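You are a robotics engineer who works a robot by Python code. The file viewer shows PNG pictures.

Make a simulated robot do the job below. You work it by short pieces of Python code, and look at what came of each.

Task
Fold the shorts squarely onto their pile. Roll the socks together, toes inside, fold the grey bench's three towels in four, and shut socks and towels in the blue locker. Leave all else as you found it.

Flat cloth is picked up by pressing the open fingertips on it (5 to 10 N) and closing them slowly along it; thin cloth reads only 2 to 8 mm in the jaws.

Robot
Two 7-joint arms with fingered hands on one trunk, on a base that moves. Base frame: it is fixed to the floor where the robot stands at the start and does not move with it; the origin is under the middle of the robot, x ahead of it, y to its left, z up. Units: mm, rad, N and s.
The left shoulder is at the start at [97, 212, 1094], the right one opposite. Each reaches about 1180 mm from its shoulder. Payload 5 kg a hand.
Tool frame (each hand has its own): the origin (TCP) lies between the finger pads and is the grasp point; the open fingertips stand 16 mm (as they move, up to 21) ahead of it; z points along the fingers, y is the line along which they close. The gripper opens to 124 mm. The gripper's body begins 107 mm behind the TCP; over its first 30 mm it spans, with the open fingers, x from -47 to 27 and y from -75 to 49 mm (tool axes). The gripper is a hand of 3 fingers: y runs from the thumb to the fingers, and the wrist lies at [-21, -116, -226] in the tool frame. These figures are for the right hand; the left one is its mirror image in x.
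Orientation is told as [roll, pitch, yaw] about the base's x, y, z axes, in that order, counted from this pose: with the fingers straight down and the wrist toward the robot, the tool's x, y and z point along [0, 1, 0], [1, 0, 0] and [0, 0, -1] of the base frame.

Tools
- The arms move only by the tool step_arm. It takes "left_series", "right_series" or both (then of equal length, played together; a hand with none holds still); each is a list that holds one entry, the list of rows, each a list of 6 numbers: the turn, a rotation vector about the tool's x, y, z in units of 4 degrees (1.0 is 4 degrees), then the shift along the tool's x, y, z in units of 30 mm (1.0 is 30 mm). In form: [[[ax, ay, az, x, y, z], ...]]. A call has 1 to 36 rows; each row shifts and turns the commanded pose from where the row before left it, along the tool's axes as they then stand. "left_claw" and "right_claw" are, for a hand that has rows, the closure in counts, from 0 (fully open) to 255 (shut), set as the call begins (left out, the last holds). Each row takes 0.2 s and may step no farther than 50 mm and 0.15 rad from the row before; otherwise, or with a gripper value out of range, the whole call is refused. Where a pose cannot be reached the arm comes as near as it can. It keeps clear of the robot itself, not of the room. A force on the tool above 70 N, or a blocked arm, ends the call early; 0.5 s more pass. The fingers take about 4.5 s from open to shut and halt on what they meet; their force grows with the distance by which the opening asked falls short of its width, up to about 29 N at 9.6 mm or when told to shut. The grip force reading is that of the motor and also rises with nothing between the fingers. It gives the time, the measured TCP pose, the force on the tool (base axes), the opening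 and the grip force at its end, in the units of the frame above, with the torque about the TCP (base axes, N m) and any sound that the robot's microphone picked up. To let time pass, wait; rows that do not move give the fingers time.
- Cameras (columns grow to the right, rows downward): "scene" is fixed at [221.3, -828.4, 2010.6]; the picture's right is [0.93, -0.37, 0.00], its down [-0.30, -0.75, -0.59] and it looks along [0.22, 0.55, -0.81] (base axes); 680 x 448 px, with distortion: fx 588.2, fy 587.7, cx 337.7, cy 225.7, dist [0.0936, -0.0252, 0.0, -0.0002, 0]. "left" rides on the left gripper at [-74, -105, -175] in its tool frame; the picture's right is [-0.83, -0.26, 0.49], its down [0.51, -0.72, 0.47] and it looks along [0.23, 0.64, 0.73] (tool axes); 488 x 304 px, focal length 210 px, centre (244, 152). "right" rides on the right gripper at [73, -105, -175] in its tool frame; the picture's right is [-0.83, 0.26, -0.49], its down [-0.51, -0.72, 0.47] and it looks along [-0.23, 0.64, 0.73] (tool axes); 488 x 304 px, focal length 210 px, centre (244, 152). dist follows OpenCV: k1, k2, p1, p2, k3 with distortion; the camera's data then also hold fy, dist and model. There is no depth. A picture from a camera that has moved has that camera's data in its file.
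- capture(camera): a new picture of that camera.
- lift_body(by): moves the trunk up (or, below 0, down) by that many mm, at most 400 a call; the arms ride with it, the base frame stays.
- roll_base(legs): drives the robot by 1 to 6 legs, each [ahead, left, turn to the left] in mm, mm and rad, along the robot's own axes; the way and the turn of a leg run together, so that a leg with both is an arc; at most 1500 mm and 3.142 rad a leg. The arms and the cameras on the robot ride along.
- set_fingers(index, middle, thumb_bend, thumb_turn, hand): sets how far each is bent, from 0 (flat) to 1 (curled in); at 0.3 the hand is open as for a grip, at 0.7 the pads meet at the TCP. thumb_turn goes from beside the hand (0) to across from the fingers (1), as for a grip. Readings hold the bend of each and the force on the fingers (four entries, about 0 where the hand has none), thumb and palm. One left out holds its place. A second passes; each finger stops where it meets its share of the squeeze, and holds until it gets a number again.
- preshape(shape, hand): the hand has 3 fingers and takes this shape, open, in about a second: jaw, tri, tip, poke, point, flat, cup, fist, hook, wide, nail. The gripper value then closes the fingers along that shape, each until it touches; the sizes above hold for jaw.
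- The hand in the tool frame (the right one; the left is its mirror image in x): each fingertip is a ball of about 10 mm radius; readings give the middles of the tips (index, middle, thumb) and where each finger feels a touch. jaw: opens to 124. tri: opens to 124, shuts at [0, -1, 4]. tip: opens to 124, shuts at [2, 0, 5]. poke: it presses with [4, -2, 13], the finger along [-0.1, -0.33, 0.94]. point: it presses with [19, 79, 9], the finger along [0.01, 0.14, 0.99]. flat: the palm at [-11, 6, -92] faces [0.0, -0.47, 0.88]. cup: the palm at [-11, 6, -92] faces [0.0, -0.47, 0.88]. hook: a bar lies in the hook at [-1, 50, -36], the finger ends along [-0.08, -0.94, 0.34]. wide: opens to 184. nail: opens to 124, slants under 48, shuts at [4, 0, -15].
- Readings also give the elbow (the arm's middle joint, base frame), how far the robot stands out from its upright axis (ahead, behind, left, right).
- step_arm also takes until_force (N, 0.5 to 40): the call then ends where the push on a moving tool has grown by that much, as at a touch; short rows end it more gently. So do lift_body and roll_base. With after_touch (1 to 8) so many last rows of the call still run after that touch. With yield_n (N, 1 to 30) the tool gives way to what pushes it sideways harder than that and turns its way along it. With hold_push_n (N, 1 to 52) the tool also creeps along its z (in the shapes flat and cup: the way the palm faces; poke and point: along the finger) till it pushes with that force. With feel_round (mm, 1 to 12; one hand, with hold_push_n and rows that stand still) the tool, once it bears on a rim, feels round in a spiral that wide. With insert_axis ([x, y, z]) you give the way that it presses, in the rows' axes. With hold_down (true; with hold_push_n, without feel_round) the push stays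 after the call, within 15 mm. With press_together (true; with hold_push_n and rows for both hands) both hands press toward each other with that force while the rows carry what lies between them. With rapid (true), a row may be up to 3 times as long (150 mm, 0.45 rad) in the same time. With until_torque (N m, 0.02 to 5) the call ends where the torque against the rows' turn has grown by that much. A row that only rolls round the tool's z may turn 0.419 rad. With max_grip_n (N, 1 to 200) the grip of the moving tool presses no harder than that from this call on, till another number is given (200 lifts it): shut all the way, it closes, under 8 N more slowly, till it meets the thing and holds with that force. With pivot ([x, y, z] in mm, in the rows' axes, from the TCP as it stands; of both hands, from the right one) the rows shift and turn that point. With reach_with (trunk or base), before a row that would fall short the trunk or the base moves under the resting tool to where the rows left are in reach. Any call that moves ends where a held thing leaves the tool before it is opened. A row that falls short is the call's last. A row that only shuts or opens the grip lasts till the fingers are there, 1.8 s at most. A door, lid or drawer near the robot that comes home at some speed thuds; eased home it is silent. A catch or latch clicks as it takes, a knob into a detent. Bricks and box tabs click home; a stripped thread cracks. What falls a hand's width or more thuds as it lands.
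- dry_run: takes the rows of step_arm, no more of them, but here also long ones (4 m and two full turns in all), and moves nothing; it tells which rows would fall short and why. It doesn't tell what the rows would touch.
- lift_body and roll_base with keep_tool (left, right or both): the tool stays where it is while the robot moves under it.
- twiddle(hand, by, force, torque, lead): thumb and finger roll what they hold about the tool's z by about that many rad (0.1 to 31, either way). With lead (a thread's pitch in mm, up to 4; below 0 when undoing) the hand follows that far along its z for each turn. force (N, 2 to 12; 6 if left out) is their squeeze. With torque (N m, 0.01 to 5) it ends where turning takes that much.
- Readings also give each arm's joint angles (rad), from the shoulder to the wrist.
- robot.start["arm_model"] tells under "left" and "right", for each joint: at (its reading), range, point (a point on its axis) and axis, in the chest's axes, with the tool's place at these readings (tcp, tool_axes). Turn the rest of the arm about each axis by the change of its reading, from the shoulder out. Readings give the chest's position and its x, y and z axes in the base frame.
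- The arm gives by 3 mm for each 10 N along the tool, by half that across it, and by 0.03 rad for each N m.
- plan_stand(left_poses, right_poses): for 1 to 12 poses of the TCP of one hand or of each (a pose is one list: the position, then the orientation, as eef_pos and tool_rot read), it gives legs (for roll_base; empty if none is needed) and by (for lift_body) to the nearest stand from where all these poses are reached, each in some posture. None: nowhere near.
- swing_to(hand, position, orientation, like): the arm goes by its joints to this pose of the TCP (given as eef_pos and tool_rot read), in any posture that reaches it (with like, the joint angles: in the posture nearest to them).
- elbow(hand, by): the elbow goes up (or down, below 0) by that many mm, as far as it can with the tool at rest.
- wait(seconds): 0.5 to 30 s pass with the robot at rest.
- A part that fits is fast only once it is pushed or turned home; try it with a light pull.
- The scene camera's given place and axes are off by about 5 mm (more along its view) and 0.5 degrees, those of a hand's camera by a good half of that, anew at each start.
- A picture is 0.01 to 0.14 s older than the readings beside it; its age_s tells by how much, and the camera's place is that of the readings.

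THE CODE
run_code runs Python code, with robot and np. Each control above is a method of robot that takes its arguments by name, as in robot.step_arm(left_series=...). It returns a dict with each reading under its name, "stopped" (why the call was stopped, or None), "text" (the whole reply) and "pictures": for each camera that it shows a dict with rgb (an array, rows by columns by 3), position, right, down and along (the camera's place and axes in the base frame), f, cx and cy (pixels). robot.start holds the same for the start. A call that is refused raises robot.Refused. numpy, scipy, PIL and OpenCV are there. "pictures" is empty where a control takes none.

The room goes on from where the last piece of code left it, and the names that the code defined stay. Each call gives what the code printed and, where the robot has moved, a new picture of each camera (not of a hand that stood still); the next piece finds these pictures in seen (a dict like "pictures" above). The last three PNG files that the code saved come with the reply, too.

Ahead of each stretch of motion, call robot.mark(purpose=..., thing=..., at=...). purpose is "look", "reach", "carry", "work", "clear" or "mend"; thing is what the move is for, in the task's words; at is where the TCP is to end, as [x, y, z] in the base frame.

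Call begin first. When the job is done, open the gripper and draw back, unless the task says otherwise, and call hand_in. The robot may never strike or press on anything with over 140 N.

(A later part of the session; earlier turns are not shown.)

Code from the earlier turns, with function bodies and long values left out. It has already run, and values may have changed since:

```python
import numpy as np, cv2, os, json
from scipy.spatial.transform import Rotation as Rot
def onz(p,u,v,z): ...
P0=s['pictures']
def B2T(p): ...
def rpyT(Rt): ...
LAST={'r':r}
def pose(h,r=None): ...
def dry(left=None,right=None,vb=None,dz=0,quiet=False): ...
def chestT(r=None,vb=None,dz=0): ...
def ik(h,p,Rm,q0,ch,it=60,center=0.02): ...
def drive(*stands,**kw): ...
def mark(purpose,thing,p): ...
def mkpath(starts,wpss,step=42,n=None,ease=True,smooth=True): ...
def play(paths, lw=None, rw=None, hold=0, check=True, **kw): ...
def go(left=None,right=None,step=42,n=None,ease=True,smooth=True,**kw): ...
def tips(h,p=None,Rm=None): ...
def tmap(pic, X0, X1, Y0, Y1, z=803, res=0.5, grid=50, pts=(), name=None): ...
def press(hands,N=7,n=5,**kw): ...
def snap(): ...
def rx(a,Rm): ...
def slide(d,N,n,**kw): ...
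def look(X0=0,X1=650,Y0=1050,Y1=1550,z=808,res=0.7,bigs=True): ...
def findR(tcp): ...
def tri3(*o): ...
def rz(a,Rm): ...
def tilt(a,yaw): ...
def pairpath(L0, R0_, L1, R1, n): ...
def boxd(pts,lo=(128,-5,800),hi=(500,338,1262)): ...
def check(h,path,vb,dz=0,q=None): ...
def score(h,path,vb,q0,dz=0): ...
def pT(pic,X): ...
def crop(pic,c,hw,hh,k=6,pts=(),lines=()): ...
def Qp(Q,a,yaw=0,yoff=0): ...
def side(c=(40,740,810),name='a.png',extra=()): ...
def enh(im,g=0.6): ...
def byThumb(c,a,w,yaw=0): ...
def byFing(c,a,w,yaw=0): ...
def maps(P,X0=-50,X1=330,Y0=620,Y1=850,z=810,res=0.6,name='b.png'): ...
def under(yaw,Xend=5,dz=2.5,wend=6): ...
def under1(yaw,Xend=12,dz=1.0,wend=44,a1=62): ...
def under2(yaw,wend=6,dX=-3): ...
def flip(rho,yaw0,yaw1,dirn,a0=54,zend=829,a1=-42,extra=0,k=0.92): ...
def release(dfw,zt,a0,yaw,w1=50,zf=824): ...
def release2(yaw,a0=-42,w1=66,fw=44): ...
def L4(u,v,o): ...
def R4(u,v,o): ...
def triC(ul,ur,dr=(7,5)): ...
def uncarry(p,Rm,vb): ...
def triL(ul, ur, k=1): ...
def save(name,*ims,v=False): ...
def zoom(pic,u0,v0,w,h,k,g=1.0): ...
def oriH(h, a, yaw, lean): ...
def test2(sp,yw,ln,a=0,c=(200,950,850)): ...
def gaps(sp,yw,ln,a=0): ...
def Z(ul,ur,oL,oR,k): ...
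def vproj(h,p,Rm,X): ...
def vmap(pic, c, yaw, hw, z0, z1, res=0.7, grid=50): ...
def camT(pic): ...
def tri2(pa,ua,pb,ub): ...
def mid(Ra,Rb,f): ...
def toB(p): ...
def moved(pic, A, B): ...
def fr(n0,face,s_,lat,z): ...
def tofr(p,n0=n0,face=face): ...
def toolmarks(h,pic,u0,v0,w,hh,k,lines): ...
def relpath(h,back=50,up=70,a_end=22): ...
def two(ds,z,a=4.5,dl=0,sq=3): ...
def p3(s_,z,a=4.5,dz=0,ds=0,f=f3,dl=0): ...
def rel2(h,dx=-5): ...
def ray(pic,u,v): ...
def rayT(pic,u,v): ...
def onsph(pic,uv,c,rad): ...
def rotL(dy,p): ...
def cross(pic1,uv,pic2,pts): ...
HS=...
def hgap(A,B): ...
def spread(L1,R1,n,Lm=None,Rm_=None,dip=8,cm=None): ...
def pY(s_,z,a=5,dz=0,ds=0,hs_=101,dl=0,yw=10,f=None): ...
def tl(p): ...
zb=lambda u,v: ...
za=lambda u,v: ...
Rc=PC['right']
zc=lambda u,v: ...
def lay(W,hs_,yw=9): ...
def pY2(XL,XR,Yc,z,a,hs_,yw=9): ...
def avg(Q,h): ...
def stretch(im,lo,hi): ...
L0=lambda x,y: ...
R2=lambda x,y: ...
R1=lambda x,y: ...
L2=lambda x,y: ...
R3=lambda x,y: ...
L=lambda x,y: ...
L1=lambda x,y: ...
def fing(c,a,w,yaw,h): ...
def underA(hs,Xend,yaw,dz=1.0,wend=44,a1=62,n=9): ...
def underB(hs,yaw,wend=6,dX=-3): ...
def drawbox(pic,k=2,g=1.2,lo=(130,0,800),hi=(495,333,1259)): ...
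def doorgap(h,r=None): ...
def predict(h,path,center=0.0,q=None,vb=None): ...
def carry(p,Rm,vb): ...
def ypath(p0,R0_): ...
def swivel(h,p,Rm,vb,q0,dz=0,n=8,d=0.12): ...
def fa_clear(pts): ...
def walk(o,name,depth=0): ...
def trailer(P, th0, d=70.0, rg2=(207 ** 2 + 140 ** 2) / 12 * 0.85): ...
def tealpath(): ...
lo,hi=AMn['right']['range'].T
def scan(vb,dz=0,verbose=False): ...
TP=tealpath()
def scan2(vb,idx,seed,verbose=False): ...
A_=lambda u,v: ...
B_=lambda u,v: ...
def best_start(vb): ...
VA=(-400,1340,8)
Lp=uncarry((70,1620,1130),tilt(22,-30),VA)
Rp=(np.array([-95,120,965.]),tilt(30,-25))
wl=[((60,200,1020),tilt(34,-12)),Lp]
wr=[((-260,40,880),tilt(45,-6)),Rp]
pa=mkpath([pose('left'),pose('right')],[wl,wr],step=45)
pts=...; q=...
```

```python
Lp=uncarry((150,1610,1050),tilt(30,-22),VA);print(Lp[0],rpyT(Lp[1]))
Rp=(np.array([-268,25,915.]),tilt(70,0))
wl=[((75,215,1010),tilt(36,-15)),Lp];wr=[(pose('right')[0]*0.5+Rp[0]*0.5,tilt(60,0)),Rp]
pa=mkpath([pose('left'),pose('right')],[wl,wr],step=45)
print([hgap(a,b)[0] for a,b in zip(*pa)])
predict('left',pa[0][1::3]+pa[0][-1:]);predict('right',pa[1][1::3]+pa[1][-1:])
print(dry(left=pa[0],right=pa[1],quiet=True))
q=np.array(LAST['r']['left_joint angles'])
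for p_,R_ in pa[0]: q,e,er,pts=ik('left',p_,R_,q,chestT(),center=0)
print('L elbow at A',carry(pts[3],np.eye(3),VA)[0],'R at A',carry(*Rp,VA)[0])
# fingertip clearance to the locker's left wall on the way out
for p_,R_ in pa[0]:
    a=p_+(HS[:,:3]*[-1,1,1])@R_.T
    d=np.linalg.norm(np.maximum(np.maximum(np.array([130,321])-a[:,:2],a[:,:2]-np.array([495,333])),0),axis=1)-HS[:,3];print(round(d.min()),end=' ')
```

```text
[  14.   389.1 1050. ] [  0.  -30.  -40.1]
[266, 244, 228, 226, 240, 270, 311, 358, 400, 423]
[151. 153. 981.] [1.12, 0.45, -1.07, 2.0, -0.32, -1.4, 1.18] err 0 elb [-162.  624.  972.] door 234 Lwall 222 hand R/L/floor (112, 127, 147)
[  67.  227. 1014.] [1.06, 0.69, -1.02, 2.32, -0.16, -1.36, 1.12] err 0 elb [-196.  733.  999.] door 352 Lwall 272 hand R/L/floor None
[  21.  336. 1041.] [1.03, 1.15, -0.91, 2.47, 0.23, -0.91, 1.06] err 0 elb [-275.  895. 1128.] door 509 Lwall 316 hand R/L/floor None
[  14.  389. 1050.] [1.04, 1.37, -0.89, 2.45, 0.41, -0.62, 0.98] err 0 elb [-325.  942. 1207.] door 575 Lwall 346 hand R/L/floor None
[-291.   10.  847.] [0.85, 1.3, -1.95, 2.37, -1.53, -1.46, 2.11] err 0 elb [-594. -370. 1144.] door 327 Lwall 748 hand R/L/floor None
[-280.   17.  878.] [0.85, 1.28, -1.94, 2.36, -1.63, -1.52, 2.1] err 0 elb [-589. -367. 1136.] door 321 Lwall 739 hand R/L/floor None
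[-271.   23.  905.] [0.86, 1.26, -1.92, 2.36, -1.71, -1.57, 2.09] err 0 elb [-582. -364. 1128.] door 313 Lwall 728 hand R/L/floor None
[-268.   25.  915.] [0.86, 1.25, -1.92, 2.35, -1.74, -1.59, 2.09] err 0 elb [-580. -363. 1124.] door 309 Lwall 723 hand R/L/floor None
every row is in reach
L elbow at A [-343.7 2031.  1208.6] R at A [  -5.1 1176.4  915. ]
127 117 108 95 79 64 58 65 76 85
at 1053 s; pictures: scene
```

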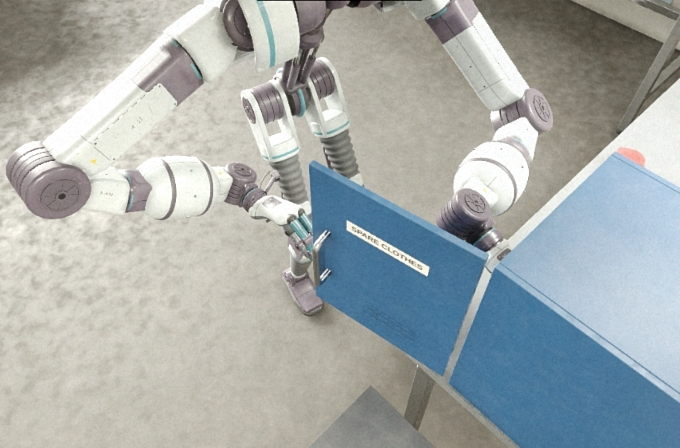

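```python
mark('clear','yellow towel',Lp[0])
r=play({'left':pa[0],'right':pa[1]},rw=50)
mark('reach','teal towel',TP[1][0])
r=drive(VA)
Q=[snap() for _ in range(3)];pL=avg(Q,'left');pR=avg(Q,'right')
save('a.png',zoom(pL,0,0,488,304,3,1.0))
save('b.png',tmap(pL,330,650,1130,1490,z=815,res=0.4))
```

```text
t 1055.2 stopped: None base [-592.6  303.1] -10.1 chest z 1300.1
  L [  14.7  388.7 1050.2] rpy [  0.5 -29.9 -40.3] F [0.3 0.4 0.3] w 36.8 g 0.1 ff [0.1, 0.0, 0.0, 0.0, 0.1, 0.0] elb [-324.8  940.9 1201.1]
  R [-268.    25.1  915. ] rpy [ -0.3 -69.9   0.4] F [0.5 0.1 0.3] w 47.8 g 0.1 ff [0.0, 0.0, 0.1, 0.1, 0.0, 0.1] elb [-580.4 -363.6 1125.1]
  > left joints allow a turn about the tool's z of: [0.349, -0.175]
  > right joints allow a turn about the tool's z of: [1.222, -1.396]
t 1064.3 stopped: None base [-395.9 1323.8] 8.2 chest z 1300.1
  L [ 152.2 1595.6 1050.2] rpy [  0.4 -29.9 -22. ] F [0.4 0.6 0.4] w 36.8 g 0.0 ff [0.0, 0.0, 0.1, 0.0, 0.0, 0.0] elb [-343.4 2013.7 1202. ]
  R [  -3.1 1161.2  915.4] rpy [ -0.4 -69.9  18.6] F [0.7 0.1 0.3] w 47.8 g 0.2 ff [0.0, 0.0, 0.0, 0.0, 0.0, 0.1] elb [-179.1  694.2 1125. ]
at 1064 s; pictures: scene, right, left, a.png, b.png
```

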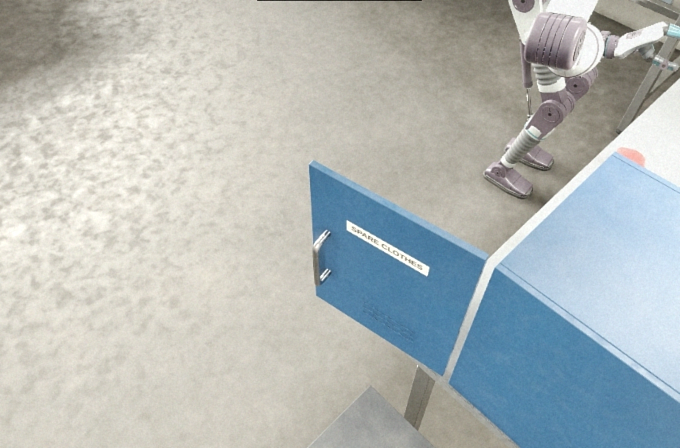

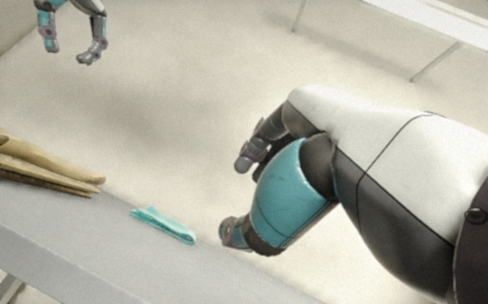

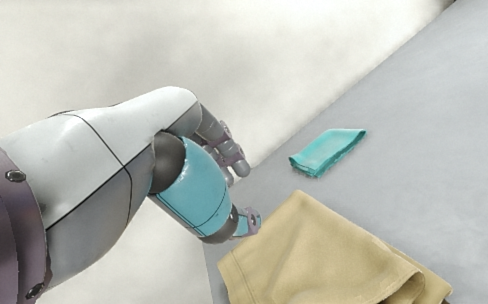

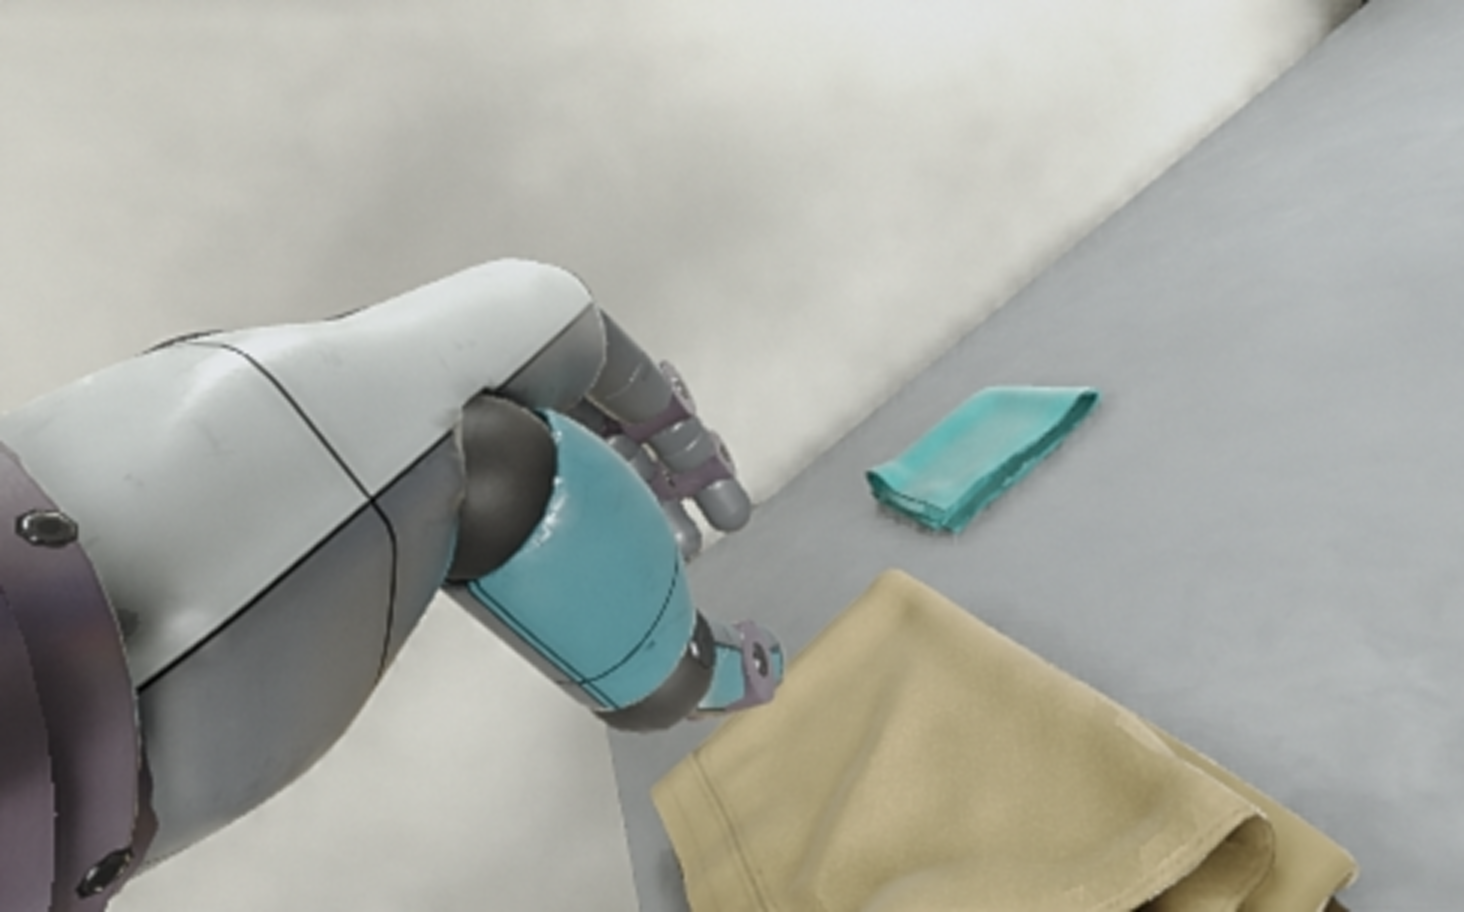

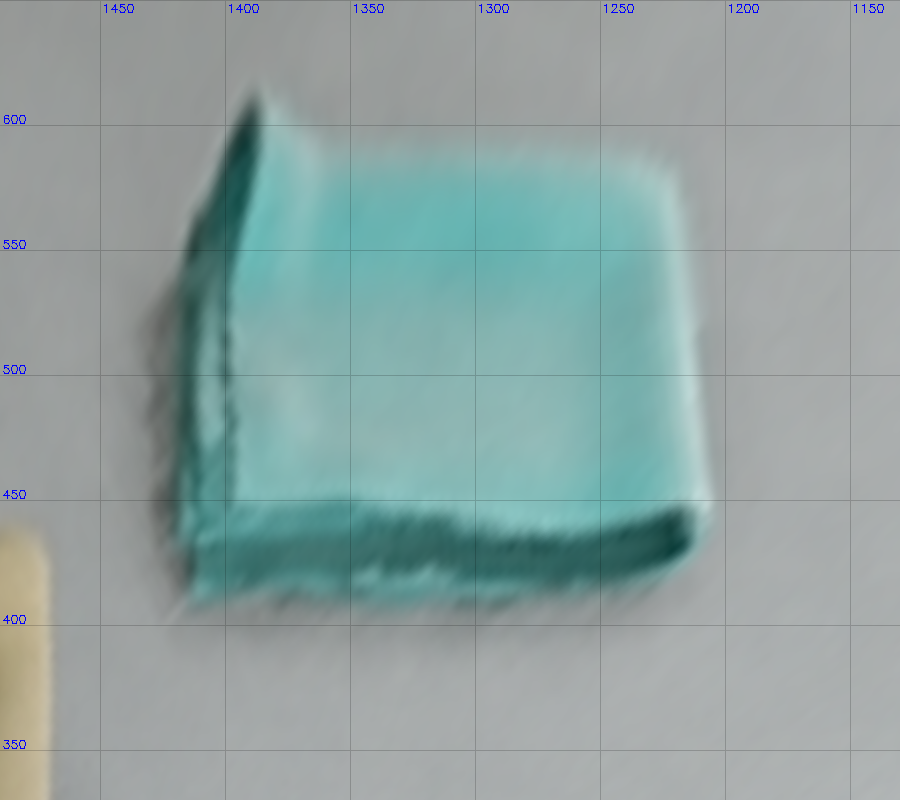

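```python
save('a.png',zoom(pR,0,110,220,150,6,1.0))
save('b.png',zoom(pL,275,115,105,75,12,1.0))
save('c.png',tmap(pL,30,430,1440,1800,z=850,res=0.5))
```

```text
at 1064 s; pictures: a.png, b.png, c.png
```

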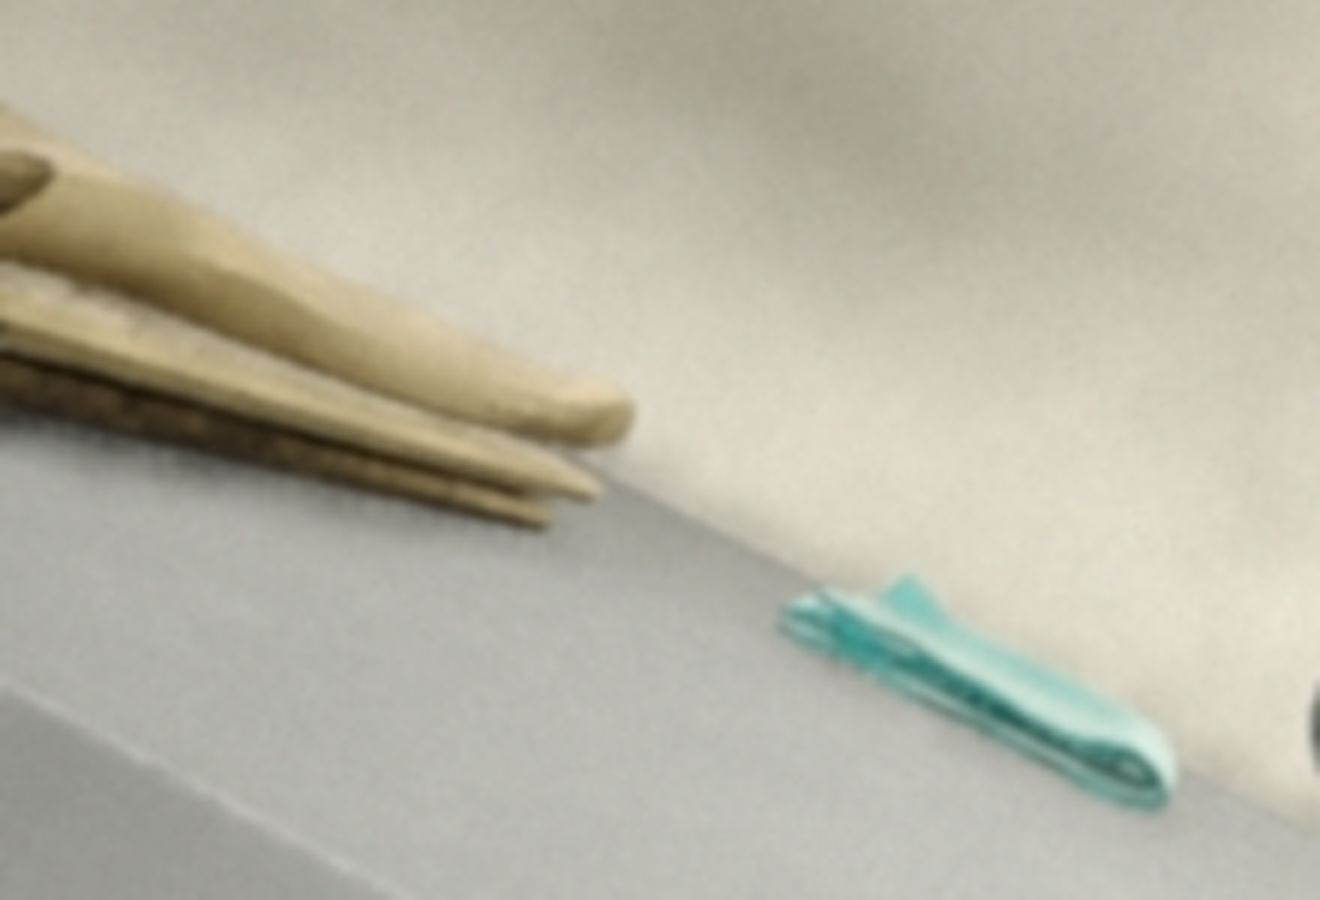

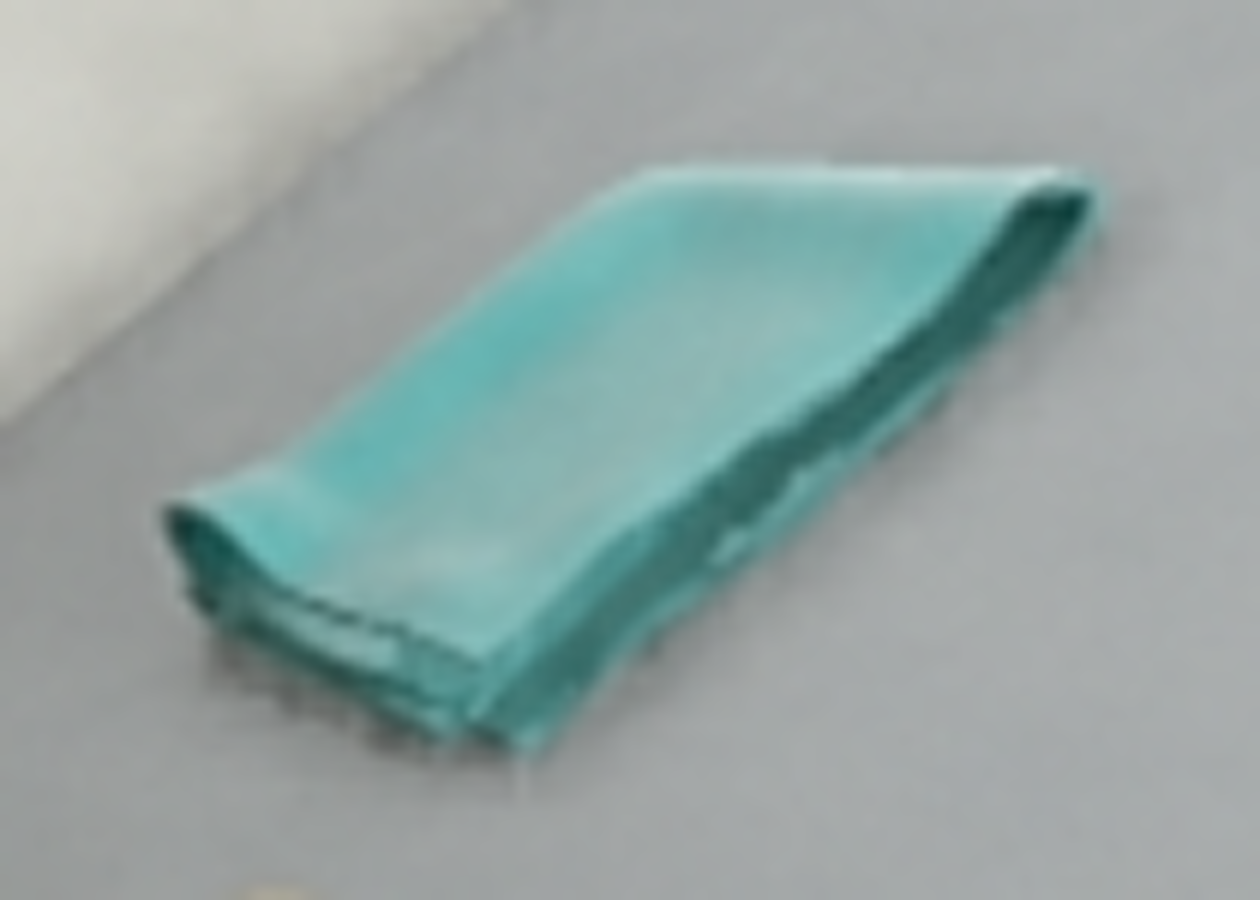

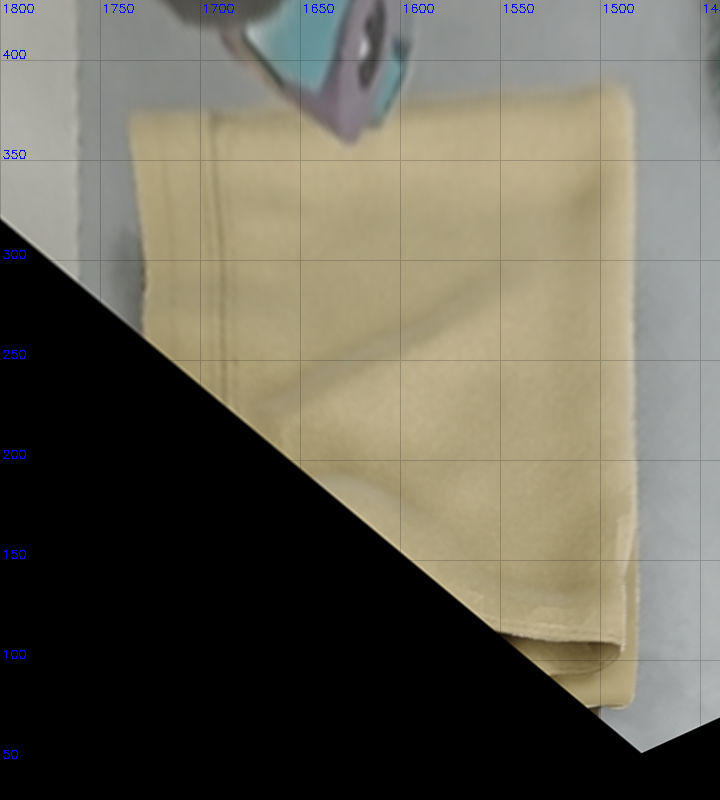

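```python
S0=fing((491,1383,885),0,50,-79,'right')
wp=[((190,1225,965),tilt(42,0)),((400,1345,950),tilt(12,-50)),S0]
pa=mkpath([pose('right')],[wp],step=45)[0];print(len(pa))
print([hgap(pose('left'),x)[0] for x in pa[::2]])
ext=[fing((491,1383,822),0,50,-79,'right')]+TP[2:8]
print(dry(right=pa+ext,quiet=True))
q=np.array(LAST['r']['right_joint angles'])
for i,(p_,R_) in enumerate(pa+ext):
    q,e,er,pts=ik('right',p_,R_,q,chestT(),center=0.01,it=20)
    if i%2: print(p_.round(),np.round(q,2).tolist(),round(e),pts[3].round(),pts[5].round())
```

```text
19
[415, 367, 300, 237, 143, 92, 89, 114, 167, 203]
right hand would fall short: row 4, 5 (row 4: joint 4 at its end (1 is at the shoulder); short by 19.0 mm and 0.052 rad; another posture of the arm reaches the last pose; with reach_with the robot looks for a place from which the rows are in reach)
[  48. 1176.  933.] [0.84, 1.25, -1.74, 2.45, -1.48, -1.49, 1.99] 0 [-175.  697. 1125.] [-193. 1094.  930.]
[ 127. 1201.  956.] [0.93, 1.16, -1.53, 2.51, -0.98, -1.46, 1.76] 3 [-136.  720. 1104.] [-117. 1150.  998.]
[ 195. 1227.  965.] [1.04, 1.01, -1.34, 2.48, -0.52, -1.57, 1.55] 0 [ -79.  768. 1072.] [ -41. 1210. 1057.]
[ 254. 1255.  964.] [1.08, 0.79, -1.18, 2.33, -0.32, -1.77, 1.49] 0 [ -29.  846. 1023.] [  32. 1281. 1085.]
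[ 308. 1285.  961.] [1.11, 0.58, -1.04, 2.12, -0.22, -1.93, 1.45] 0 [  8. 933. 991.] [ 111. 1347. 1110.]
[ 357. 1316.  956.] [1.02, 0.26, -0.75, 1.87, -0.4, -1.99, 1.24] 0 [  -3. 1066.  930.] [ 197. 1407. 1131.]
[ 403. 1347.  949.] [1.04, -0.03, -0.5, 1.58, -0.63, -1.99, 1.15] 0 [  -4. 1200.  933.] [ 286. 1457. 1147.]
[ 446. 1380.  928.] [1.14, -0.19, -0.36, 1.26, -0.7, -1.98, 1.34] 0 [  17. 1273.  977.] [ 364. 1495. 1140.]
[ 481. 1411.  897.] [1.29, -0.28, -0.22, 0.9, -0.69, -1.93, 1.61] 0 [  47. 1316. 1039.] [ 431. 1523. 1120.]
[ 488. 1418.  826.] [1.32, -0.29, -0.19, 0.68, -0.65, -1.81, 1.76] 0 [  53. 1321. 1052.] [ 445. 1528. 1052.]
[ 387. 1366.  830.] [0.88, -0.09, -0.36, 1.53, -0.53, -1.78, 1.08] 0 [ -66. 1217.  891.] [ 287. 1429. 1055.]
[ 293. 1315.  830.] [0.65, 0.13, -0.37, 1.96, -0.19, -1.65, 0.64] 0 [-148. 1098.  842.] [ 175. 1314. 1055.]
[ 204. 1285.  830.] [0.49, 0.28, -0.35, 2.19, 0.02, -1.6, 0.48] 0 [-214. 1017.  836.] [  91. 1252. 1055.]
at 1064 s; pictures: scene
```

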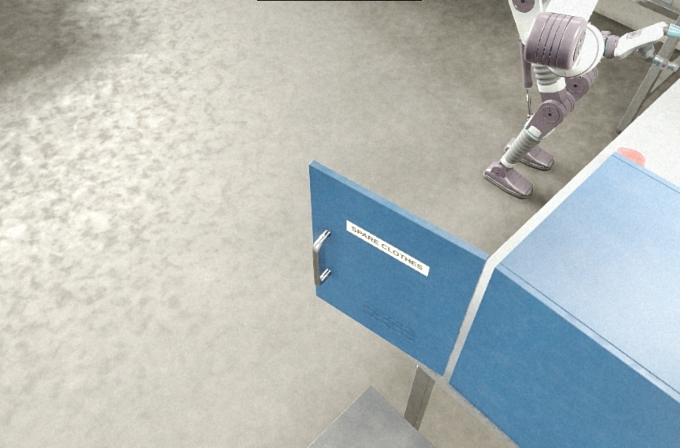

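```python
def simulate(h,path,q=None,vb=None,center=0.0):
    ch=chestT(vb=vb);q=np.array(LAST['r'][h+'_joint angles'] if q is None else q);out=[]
    for p_,R_ in path:
        q,e,er,pts=ik(h,np.array(p_,float),R_,q,ch,center=center,it=10);out.append((q,e+200*er,pts))
    return out
res=[]
for X1,Y1,z1,a1,y1 in((230,1200,930,45,20),(260,1200,930,35,25),(280,1220,940,30,30),(260,1180,920,40,10)):
  for X2,Y2,z2,a2,y2 in((420,1290,940,5,0),(430,1300,930,0,-20),(400,1270,950,0,10),(450,1330,930,5,-35)):
    wp=[((X1,Y1,z1),tilt(a1,y1)),((X2,Y2,z2),tilt(a2,y2)),S0]
    pa=mkpath([pose('right')],[wp],step=45)[0];o=simulate('right',pa+ext)
    res.append((round(float(min(np.minimum(x[0]-lo,hi-x[0]).min() for x in o)),2),round(max(x[1] for x in o)),round(min(x[2][3][2] for x in o)),round(o[len(pa)][2][3][2]),round(o[len(pa)][0][5],2),len(pa),(X1,Y1,z1,a1,y1),(X2,Y2,z2,a2,y2)))
for x in sorted(res,reverse=True): print(x)
```

```text
(0.12, 0, 1133, 1152, np.float64(-1.77), 26, (230, 1200, 930, 45, 20), (400, 1270, 950, 0, 10))
(0.12, 0, 1132, 1144, np.float64(-1.78), 27, (260, 1180, 920, 40, 10), (400, 1270, 950, 0, 10))
(0.11, 0, 1136, 1158, np.float64(-1.75), 26, (260, 1200, 930, 35, 25), (400, 1270, 950, 0, 10))
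(0.11, 0, 1133, 1144, np.float64(-1.78), 25, (260, 1200, 930, 35, 25), (420, 1290, 940, 5, 0))
(0.11, 0, 1126, 1140, np.float64(-1.79), 25, (260, 1200, 930, 35, 25), (430, 1300, 930, 0, -20))
(0.11, 0, 1121, 1137, np.float64(-1.8), 24, (230, 1200, 930, 45, 20), (420, 1290, 940, 5, 0))
(0.1, 0, 1136, 1165, np.float64(-1.74), 27, (280, 1220, 940, 30, 30), (400, 1270, 950, 0, 10))
(0.1, 0, 1136, 1147, np.float64(-1.78), 27, (280, 1220, 940, 30, 30), (430, 1300, 930, 0, -20))
(0.1, 0, 1115, 1134, np.float64(-1.8), 27, (280, 1220, 940, 30, 30), (450, 1330, 930, 5, -35))
(0.1, 0, 1109, 1131, np.float64(-1.81), 25, (260, 1180, 920, 40, 10), (420, 1290, 940, 5, 0))
(0.1, 0, 1109, 1131, np.float64(-1.81), 24, (230, 1200, 930, 45, 20), (430, 1300, 930, 0, -20))
(0.09, 0, 1137, 1150, np.float64(-1.77), 26, (280, 1220, 940, 30, 30), (420, 1290, 940, 5, 0))
(0.09, 0, 1100, 1126, np.float64(-1.82), 25, (260, 1200, 930, 35, 25), (450, 1330, 930, 5, -35))
(0.09, 0, 1099, 1126, np.float64(-1.82), 24, (260, 1180, 920, 40, 10), (430, 1300, 930, 0, -20))
(0.06, 0, 1076, 1116, np.float64(-1.84), 23, (230, 1200, 930, 45, 20), (450, 1330, 930, 5, -35))
(0.06, 0, 1070, 1113, np.float64(-1.84), 23, (260, 1180, 920, 40, 10), (450, 1330, 930, 5, -35))
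at 1064 s; pictures: none, as the robot has not moved
```

```python
wp=[((240,1200,932),tilt(42,20)),((415,1290,945),tilt(4,0)),S0]
pa=mkpath([pose('right')],[wp],step=45)[0]
print([hgap(pose('left'),x)[0] for x in pa[::2]],dry(right=pa+ext,quiet=True))
mark('reach','teal towel',ext[0][0])
r=play({'right':pa},rw=50)
print(r['right_joint angles'])
Q=[snap() for _ in range(3)];pL=avg(Q,'left');pR=avg(Q,'right')
save('a.png',zoom(pR,100,60,300,244,4,1.0))
save('b.png',tmap(pR,360,640,1170,1490,z=820,res=0.4,pts=tips('right')),tmap(pL,360,640,1170,1490,z=820,res=0.4,pts=tips('right')))
```

```text
[421, 388, 360, 346, 278, 215, 191, 186, 179, 172, 183, 199] every row is in reach
t 1069.6 stopped: None base [-395.9 1323.7] 8.2 chest z 1299.7
  L [ 152.  1595.3 1050.4] rpy [  0.4 -29.8 -22. ] F [0.1 0.5 0.3] w 36.8 g 0.0 ff [0.0, 0.0, 0.0, 0.0, 0.1, 0.0] elb [-343.4 2013.7 1202. ]
  R [ 487. 1419.  889.] rpy [ -0.1   0.3 -79. ] F [ 0.1  0.3 -0.5] w 47.8 g 0.0 ff [0.0, 0.0, 0.0, 0.0, 0.0, 0.0] elb [ 143.  1207.4 1163. ]
  > right joints allow a turn about the tool's z of: [0.349, -3.491]
[1.67, 0.035, -1.395, 0.798, 0.749, -1.895, 2.206]
at 1070 s; pictures: scene, right, a.png, b.png
```

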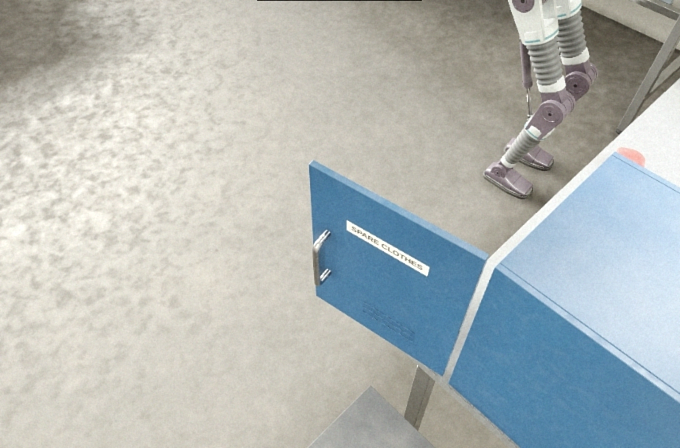

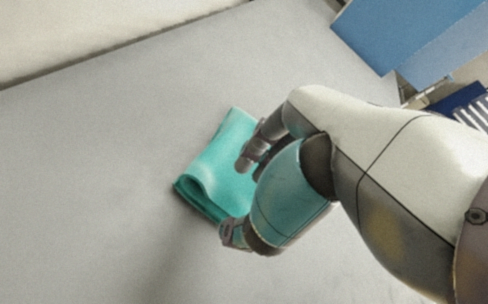

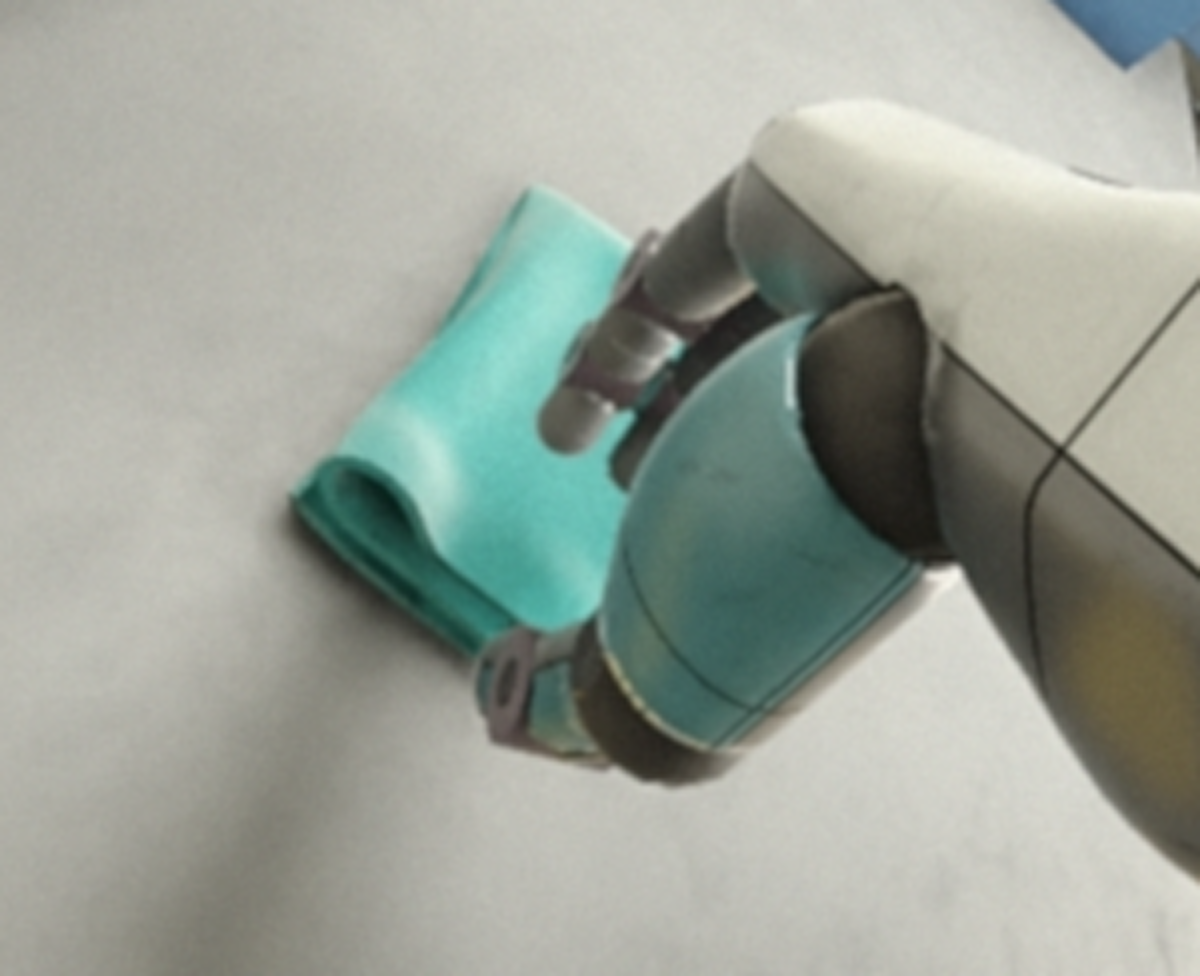

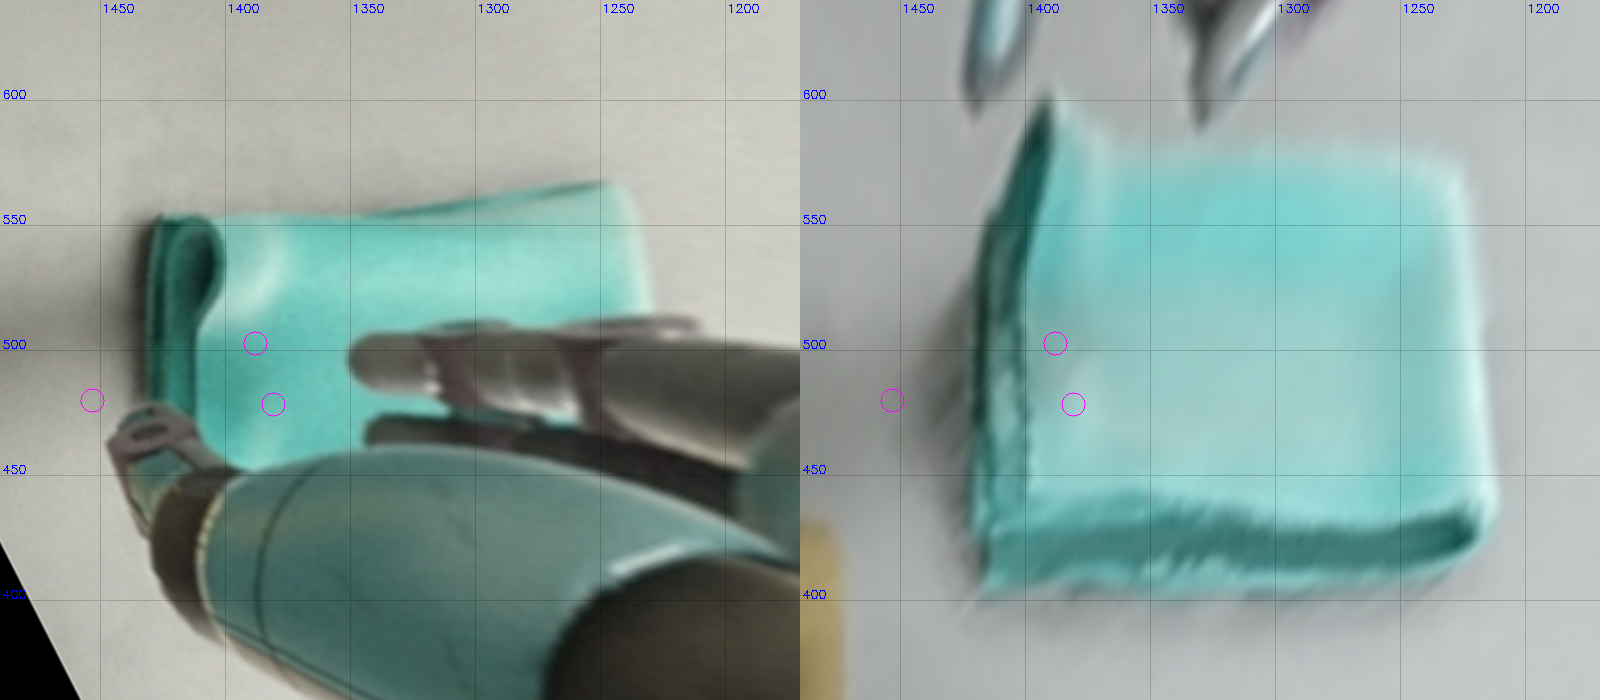

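```python
S1=fing((488,1381.5,831),0,48,-78.5,'right')
r=go(right=[S1],n=5)
print(tips('right').round(1))
r=press(['right'],3,6)
print(tips('right').round(1),r['right_joint angles'])
Q=[snap() for _ in range(3)];pL=avg(Q,'left');pR=avg(Q,'right')
save('a.png',zoom(pR,100,60,300,244,4,1.0))
save('b.png',zoom(pL,265,90,120,100,10,1.0))
```

```text
t 1071.0 stopped: None base [-395.9 1323.7] 8.2 chest z 1300.7
  L [ 152.  1595.2 1050.5] rpy [  0.4 -29.9 -22. ] F [0.2 0.6 0.3] w 36.8 g 0.0 ff [0.0, 0.1, 0.0, 0.0, 0.0, 0.1] elb [-343.4 2013.7 1202. ]
  R [ 486.3 1415.1  835.4] rpy [  0.   -0.2 -78.4] F [ 0.1 -0.  -0.9] w 48.0 g 0.0 ff [0.1, 0.1, 0.0, 0.1, 0.1, 0.0] elb [ 133.  1217.7 1142.1]
  > right joints allow a turn about the tool's z of: [0.349, -3.316]
[[ 502.4 1383.9  830.6]
 [ 477.9 1376.4  830.1]
 [ 478.7 1449.1  832.9]]
t 1072.7 stopped: None base [-395.9 1323.7] 8.2 chest z 1300.7
  L [ 151.8 1595.2 1050.4] rpy [  0.4 -29.9 -22. ] F [0.2 0.5 0.5] w 36.8 g 0.1 ff [0.0, 0.0, 0.0, 0.0, 0.0, 0.1] elb [-343.4 2013.7 1202. ]
  R [ 485.4 1414.7  829.4] rpy [  0.1  -0.3 -78.3] F [0.5 0.6 1.7] w 50.2 g 0.1 ff [0.0, 0.0, 0.1, 0.0, 0.0, 0.0] elb [ 131.6 1219.5 1139. ]
  > right joints allow a turn about the tool's z of: [0.175, -3.316]
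[[ 501.2 1382.3  825.6]
 [ 476.3 1378.6  824.4]
 [ 477.8 1448.7  826.8]] [1.618, 0.007, -1.436, 0.721, 0.733, -1.803, 2.208]
at 1073 s; pictures: scene, right, a.png, b.png
```

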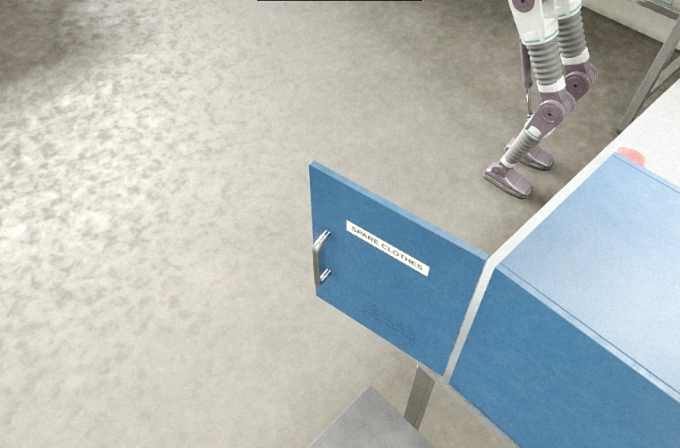

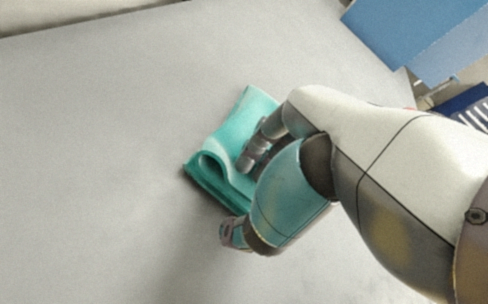

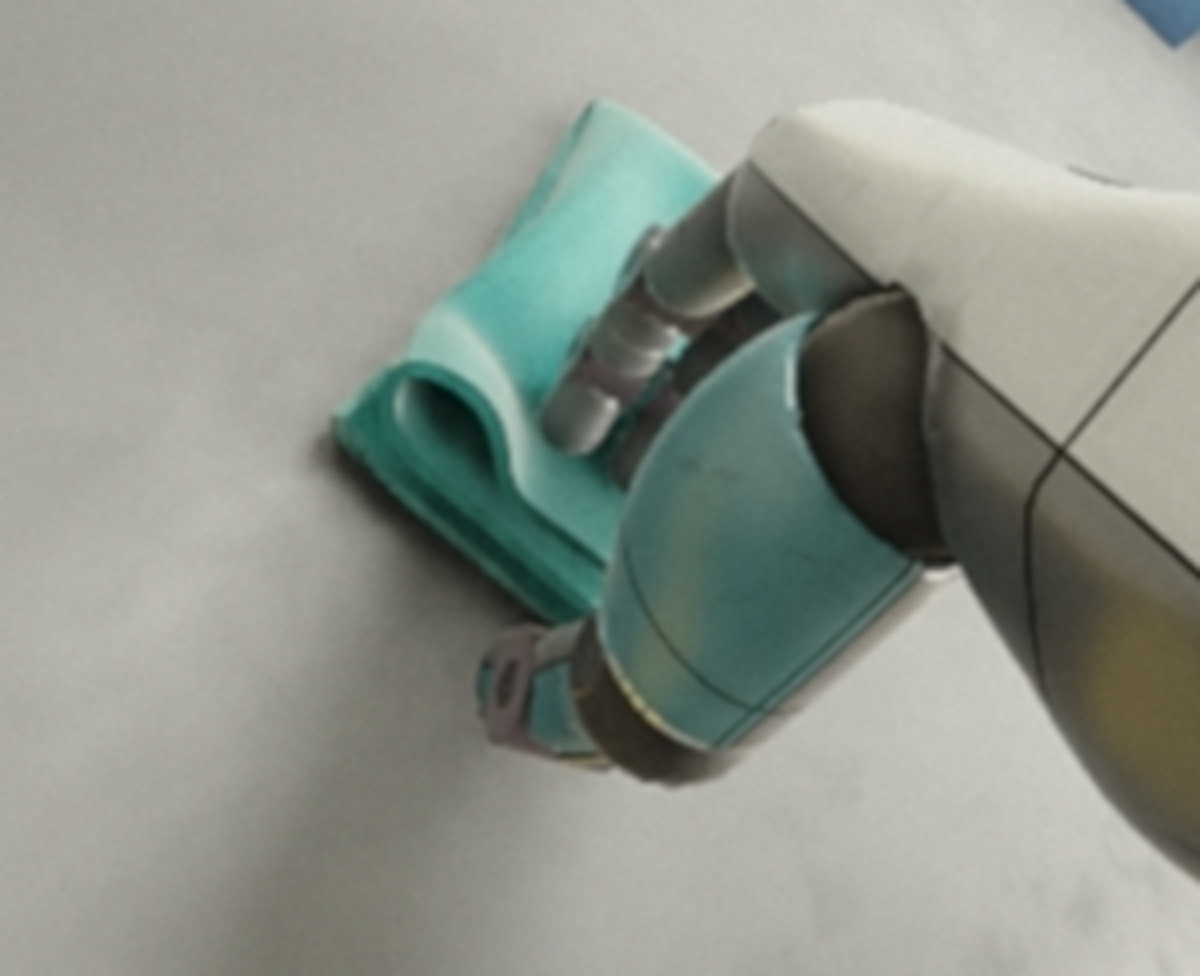

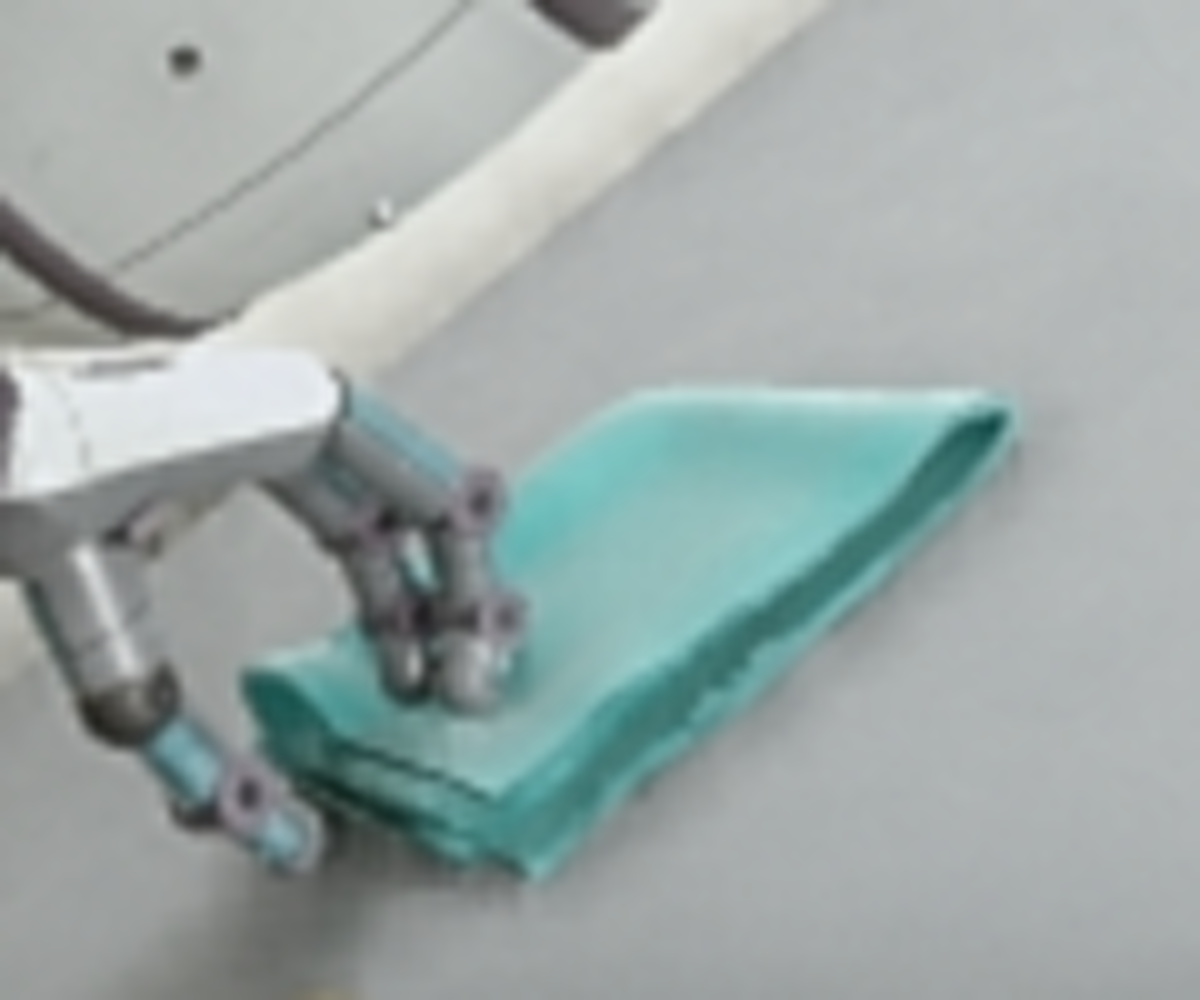

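```python
p0,R0c=pose('right');F0=tips('right')[:2].mean(0);yaw0=rpyT(R0c)[2]
def dragpath(F0,th0,Xend,ds=14,L=70+(207**2+140**2)/12*0.85/70):
    P=[F0[:2].copy()];T=[th0];s=0
    while P[-1][0]>Xend:
        d=ds*min(1,0.45+0.3*len(P));p=P[-1].copy();t=T[-1]
        for k in range(5):
            phi=min(205,266+t,180-1.1*t+2.5) if t<0 else 180
            v=d/5*np.array([np.cos(np.radians(phi)),np.sin(np.radians(phi))])
            t+=-np.degrees(np.array([-np.sin(np.radians(t)),np.cos(np.radians(t))])@v/L);p+=v
        P.append(p);T.append(t)
    return np.array(P),np.array(T)
Pd,Td=dragpath(F0,-88.,195)
print(np.c_[Pd,Td].round())
def poses_about(F0,p0,R0c,Pd,dyaw):
    out=[]
    for c,a in zip(Pd,dyaw):
        Qz=Rot.from_euler('z',a,degrees=True).as_matrix()
        out.append((np.array([*c,F0[2]])+Qz@(p0-F0),Qz@R0c))
    return out
DP=poses_about(F0,p0,R0c,Pd[1:],Td[1:]+88)
o=simulate('right',DP)
for (p_,R_),(q,e,pts) in list(zip(DP,o))[::3]: print(p_.round(),np.round(q,2).tolist(),round(e),pts[3].round(),hgap(pose('left'),(p_,R_))[0])
print(dry(right=DP,quiet=True))
```

```text
[[ 489. 1380.  -88.]
 [ 478. 1380.  -83.]
 [ 464. 1379.  -77.]
 [ 451. 1377.  -71.]
 [ 437. 1373.  -65.]
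 [ 424. 1367.  -59.]
 [ 412. 1361.  -54.]
 [ 399. 1355.  -48.]
 [ 386. 1349.  -42.]
 [ 374. 1343.  -37.]
 [ 361. 1338.  -31.]
 [ 348. 1332.  -26.]
 [ 335. 1326.  -22.]
 [ 323. 1320.  -18.]
 [ 310. 1315.  -14.]
 [ 296. 1311.  -11.]
 [ 283. 1308.   -9.]
 [ 269. 1305.   -7.]
 [ 255. 1303.   -5.]
 [ 241. 1301.   -4.]
 [ 227. 1299.   -3.]
 [ 213. 1298.   -2.]
 [ 199. 1297.   -1.]
 [ 185. 1296.   -1.]]
[ 472. 1414.  829.] [1.61, 0.07, -1.45, 0.86, 0.73, -1.82, 2.2] 0 [ 135. 1190. 1133.] 187
[ 421. 1403.  829.] [1.59, 0.26, -1.51, 1.28, 0.69, -1.79, 2.12] 0 [ 136. 1099. 1125.] 125
[ 374. 1379.  829.] [1.59, 0.42, -1.57, 1.57, 0.64, -1.69, 1.99] 0 [ 127. 1021. 1132.] 108
[ 330. 1354.  829.] [1.6, 0.57, -1.63, 1.79, 0.58, -1.56, 1.85] 0 [ 111.  955. 1144.] 116
[ 289. 1328.  829.] [1.61, 0.69, -1.69, 1.96, 0.53, -1.42, 1.72] 0 [  89.  900. 1156.] 134
[ 248. 1311.  829.] [1.61, 0.78, -1.72, 2.08, 0.49, -1.34, 1.64] 0 [  68.  863. 1164.] 168
[ 207. 1301.  829.] [1.6, 0.84, -1.75, 2.18, 0.44, -1.32, 1.61] 0 [  53.  841. 1166.] 197
[ 165. 1296.  829.] [1.58, 0.87, -1.78, 2.27, 0.39, -1.35, 1.62] 0 [  42.  828. 1163.] 223
every row is in reach
at 1073 s; pictures: scene
```

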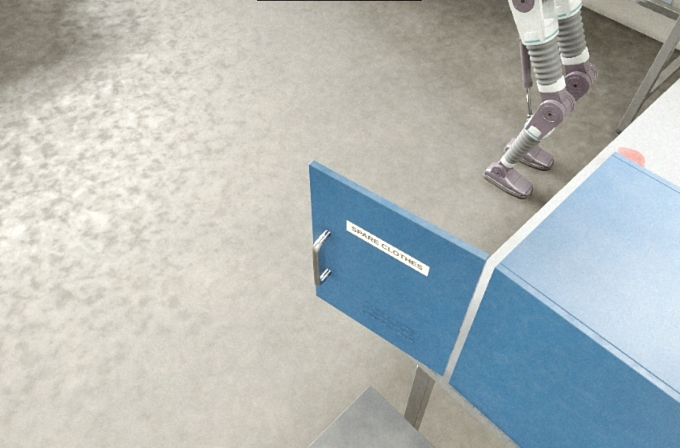

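```python
mark('work','teal towel',DP[-1][0])
r=play({'right':DP[:7]},hold_push_n=3.5)
print(tips('right').round(1))
Q=[snap() for _ in range(3)];pL=avg(Q,'left');pR=avg(Q,'right')
save('a.png',zoom(pR,100,60,300,244,4,1.0))
save('b.png',zoom(pL,265,90,160,130,8,1.0))
```

```text
t 1074.6 stopped: None base [-395.9 1323.7] 8.3 chest z 1300.5
  L [ 151.5 1594.9 1050.7] rpy [  0.4 -29.9 -22. ] F [0.2 0.4 0.2] w 36.8 g 0.1 ff [0.0, 0.1, 0.1, 0.0, 0.0, 0.1] elb [-343.4 2013.7 1202. ]
  R [ 375.3 1379.7  827.7] rpy [  0.4  -1.1 -37.9] F [1.2 0.5 2.5] w 49.8 g 0.1 ff [0.0, 0.0, 0.0, 0.1, 0.0, 0.0] elb [ 123.6 1022.5 1121. ]
  > right joints allow a turn about the tool's z of: [1.222, -4.538]
[[ 409.1 1365.4  823.3]
 [ 392.9 1346.1  824.3]
 [ 347.5 1400.6  824.6]]
at 1075 s; pictures: scene, right, a.png, b.png
```

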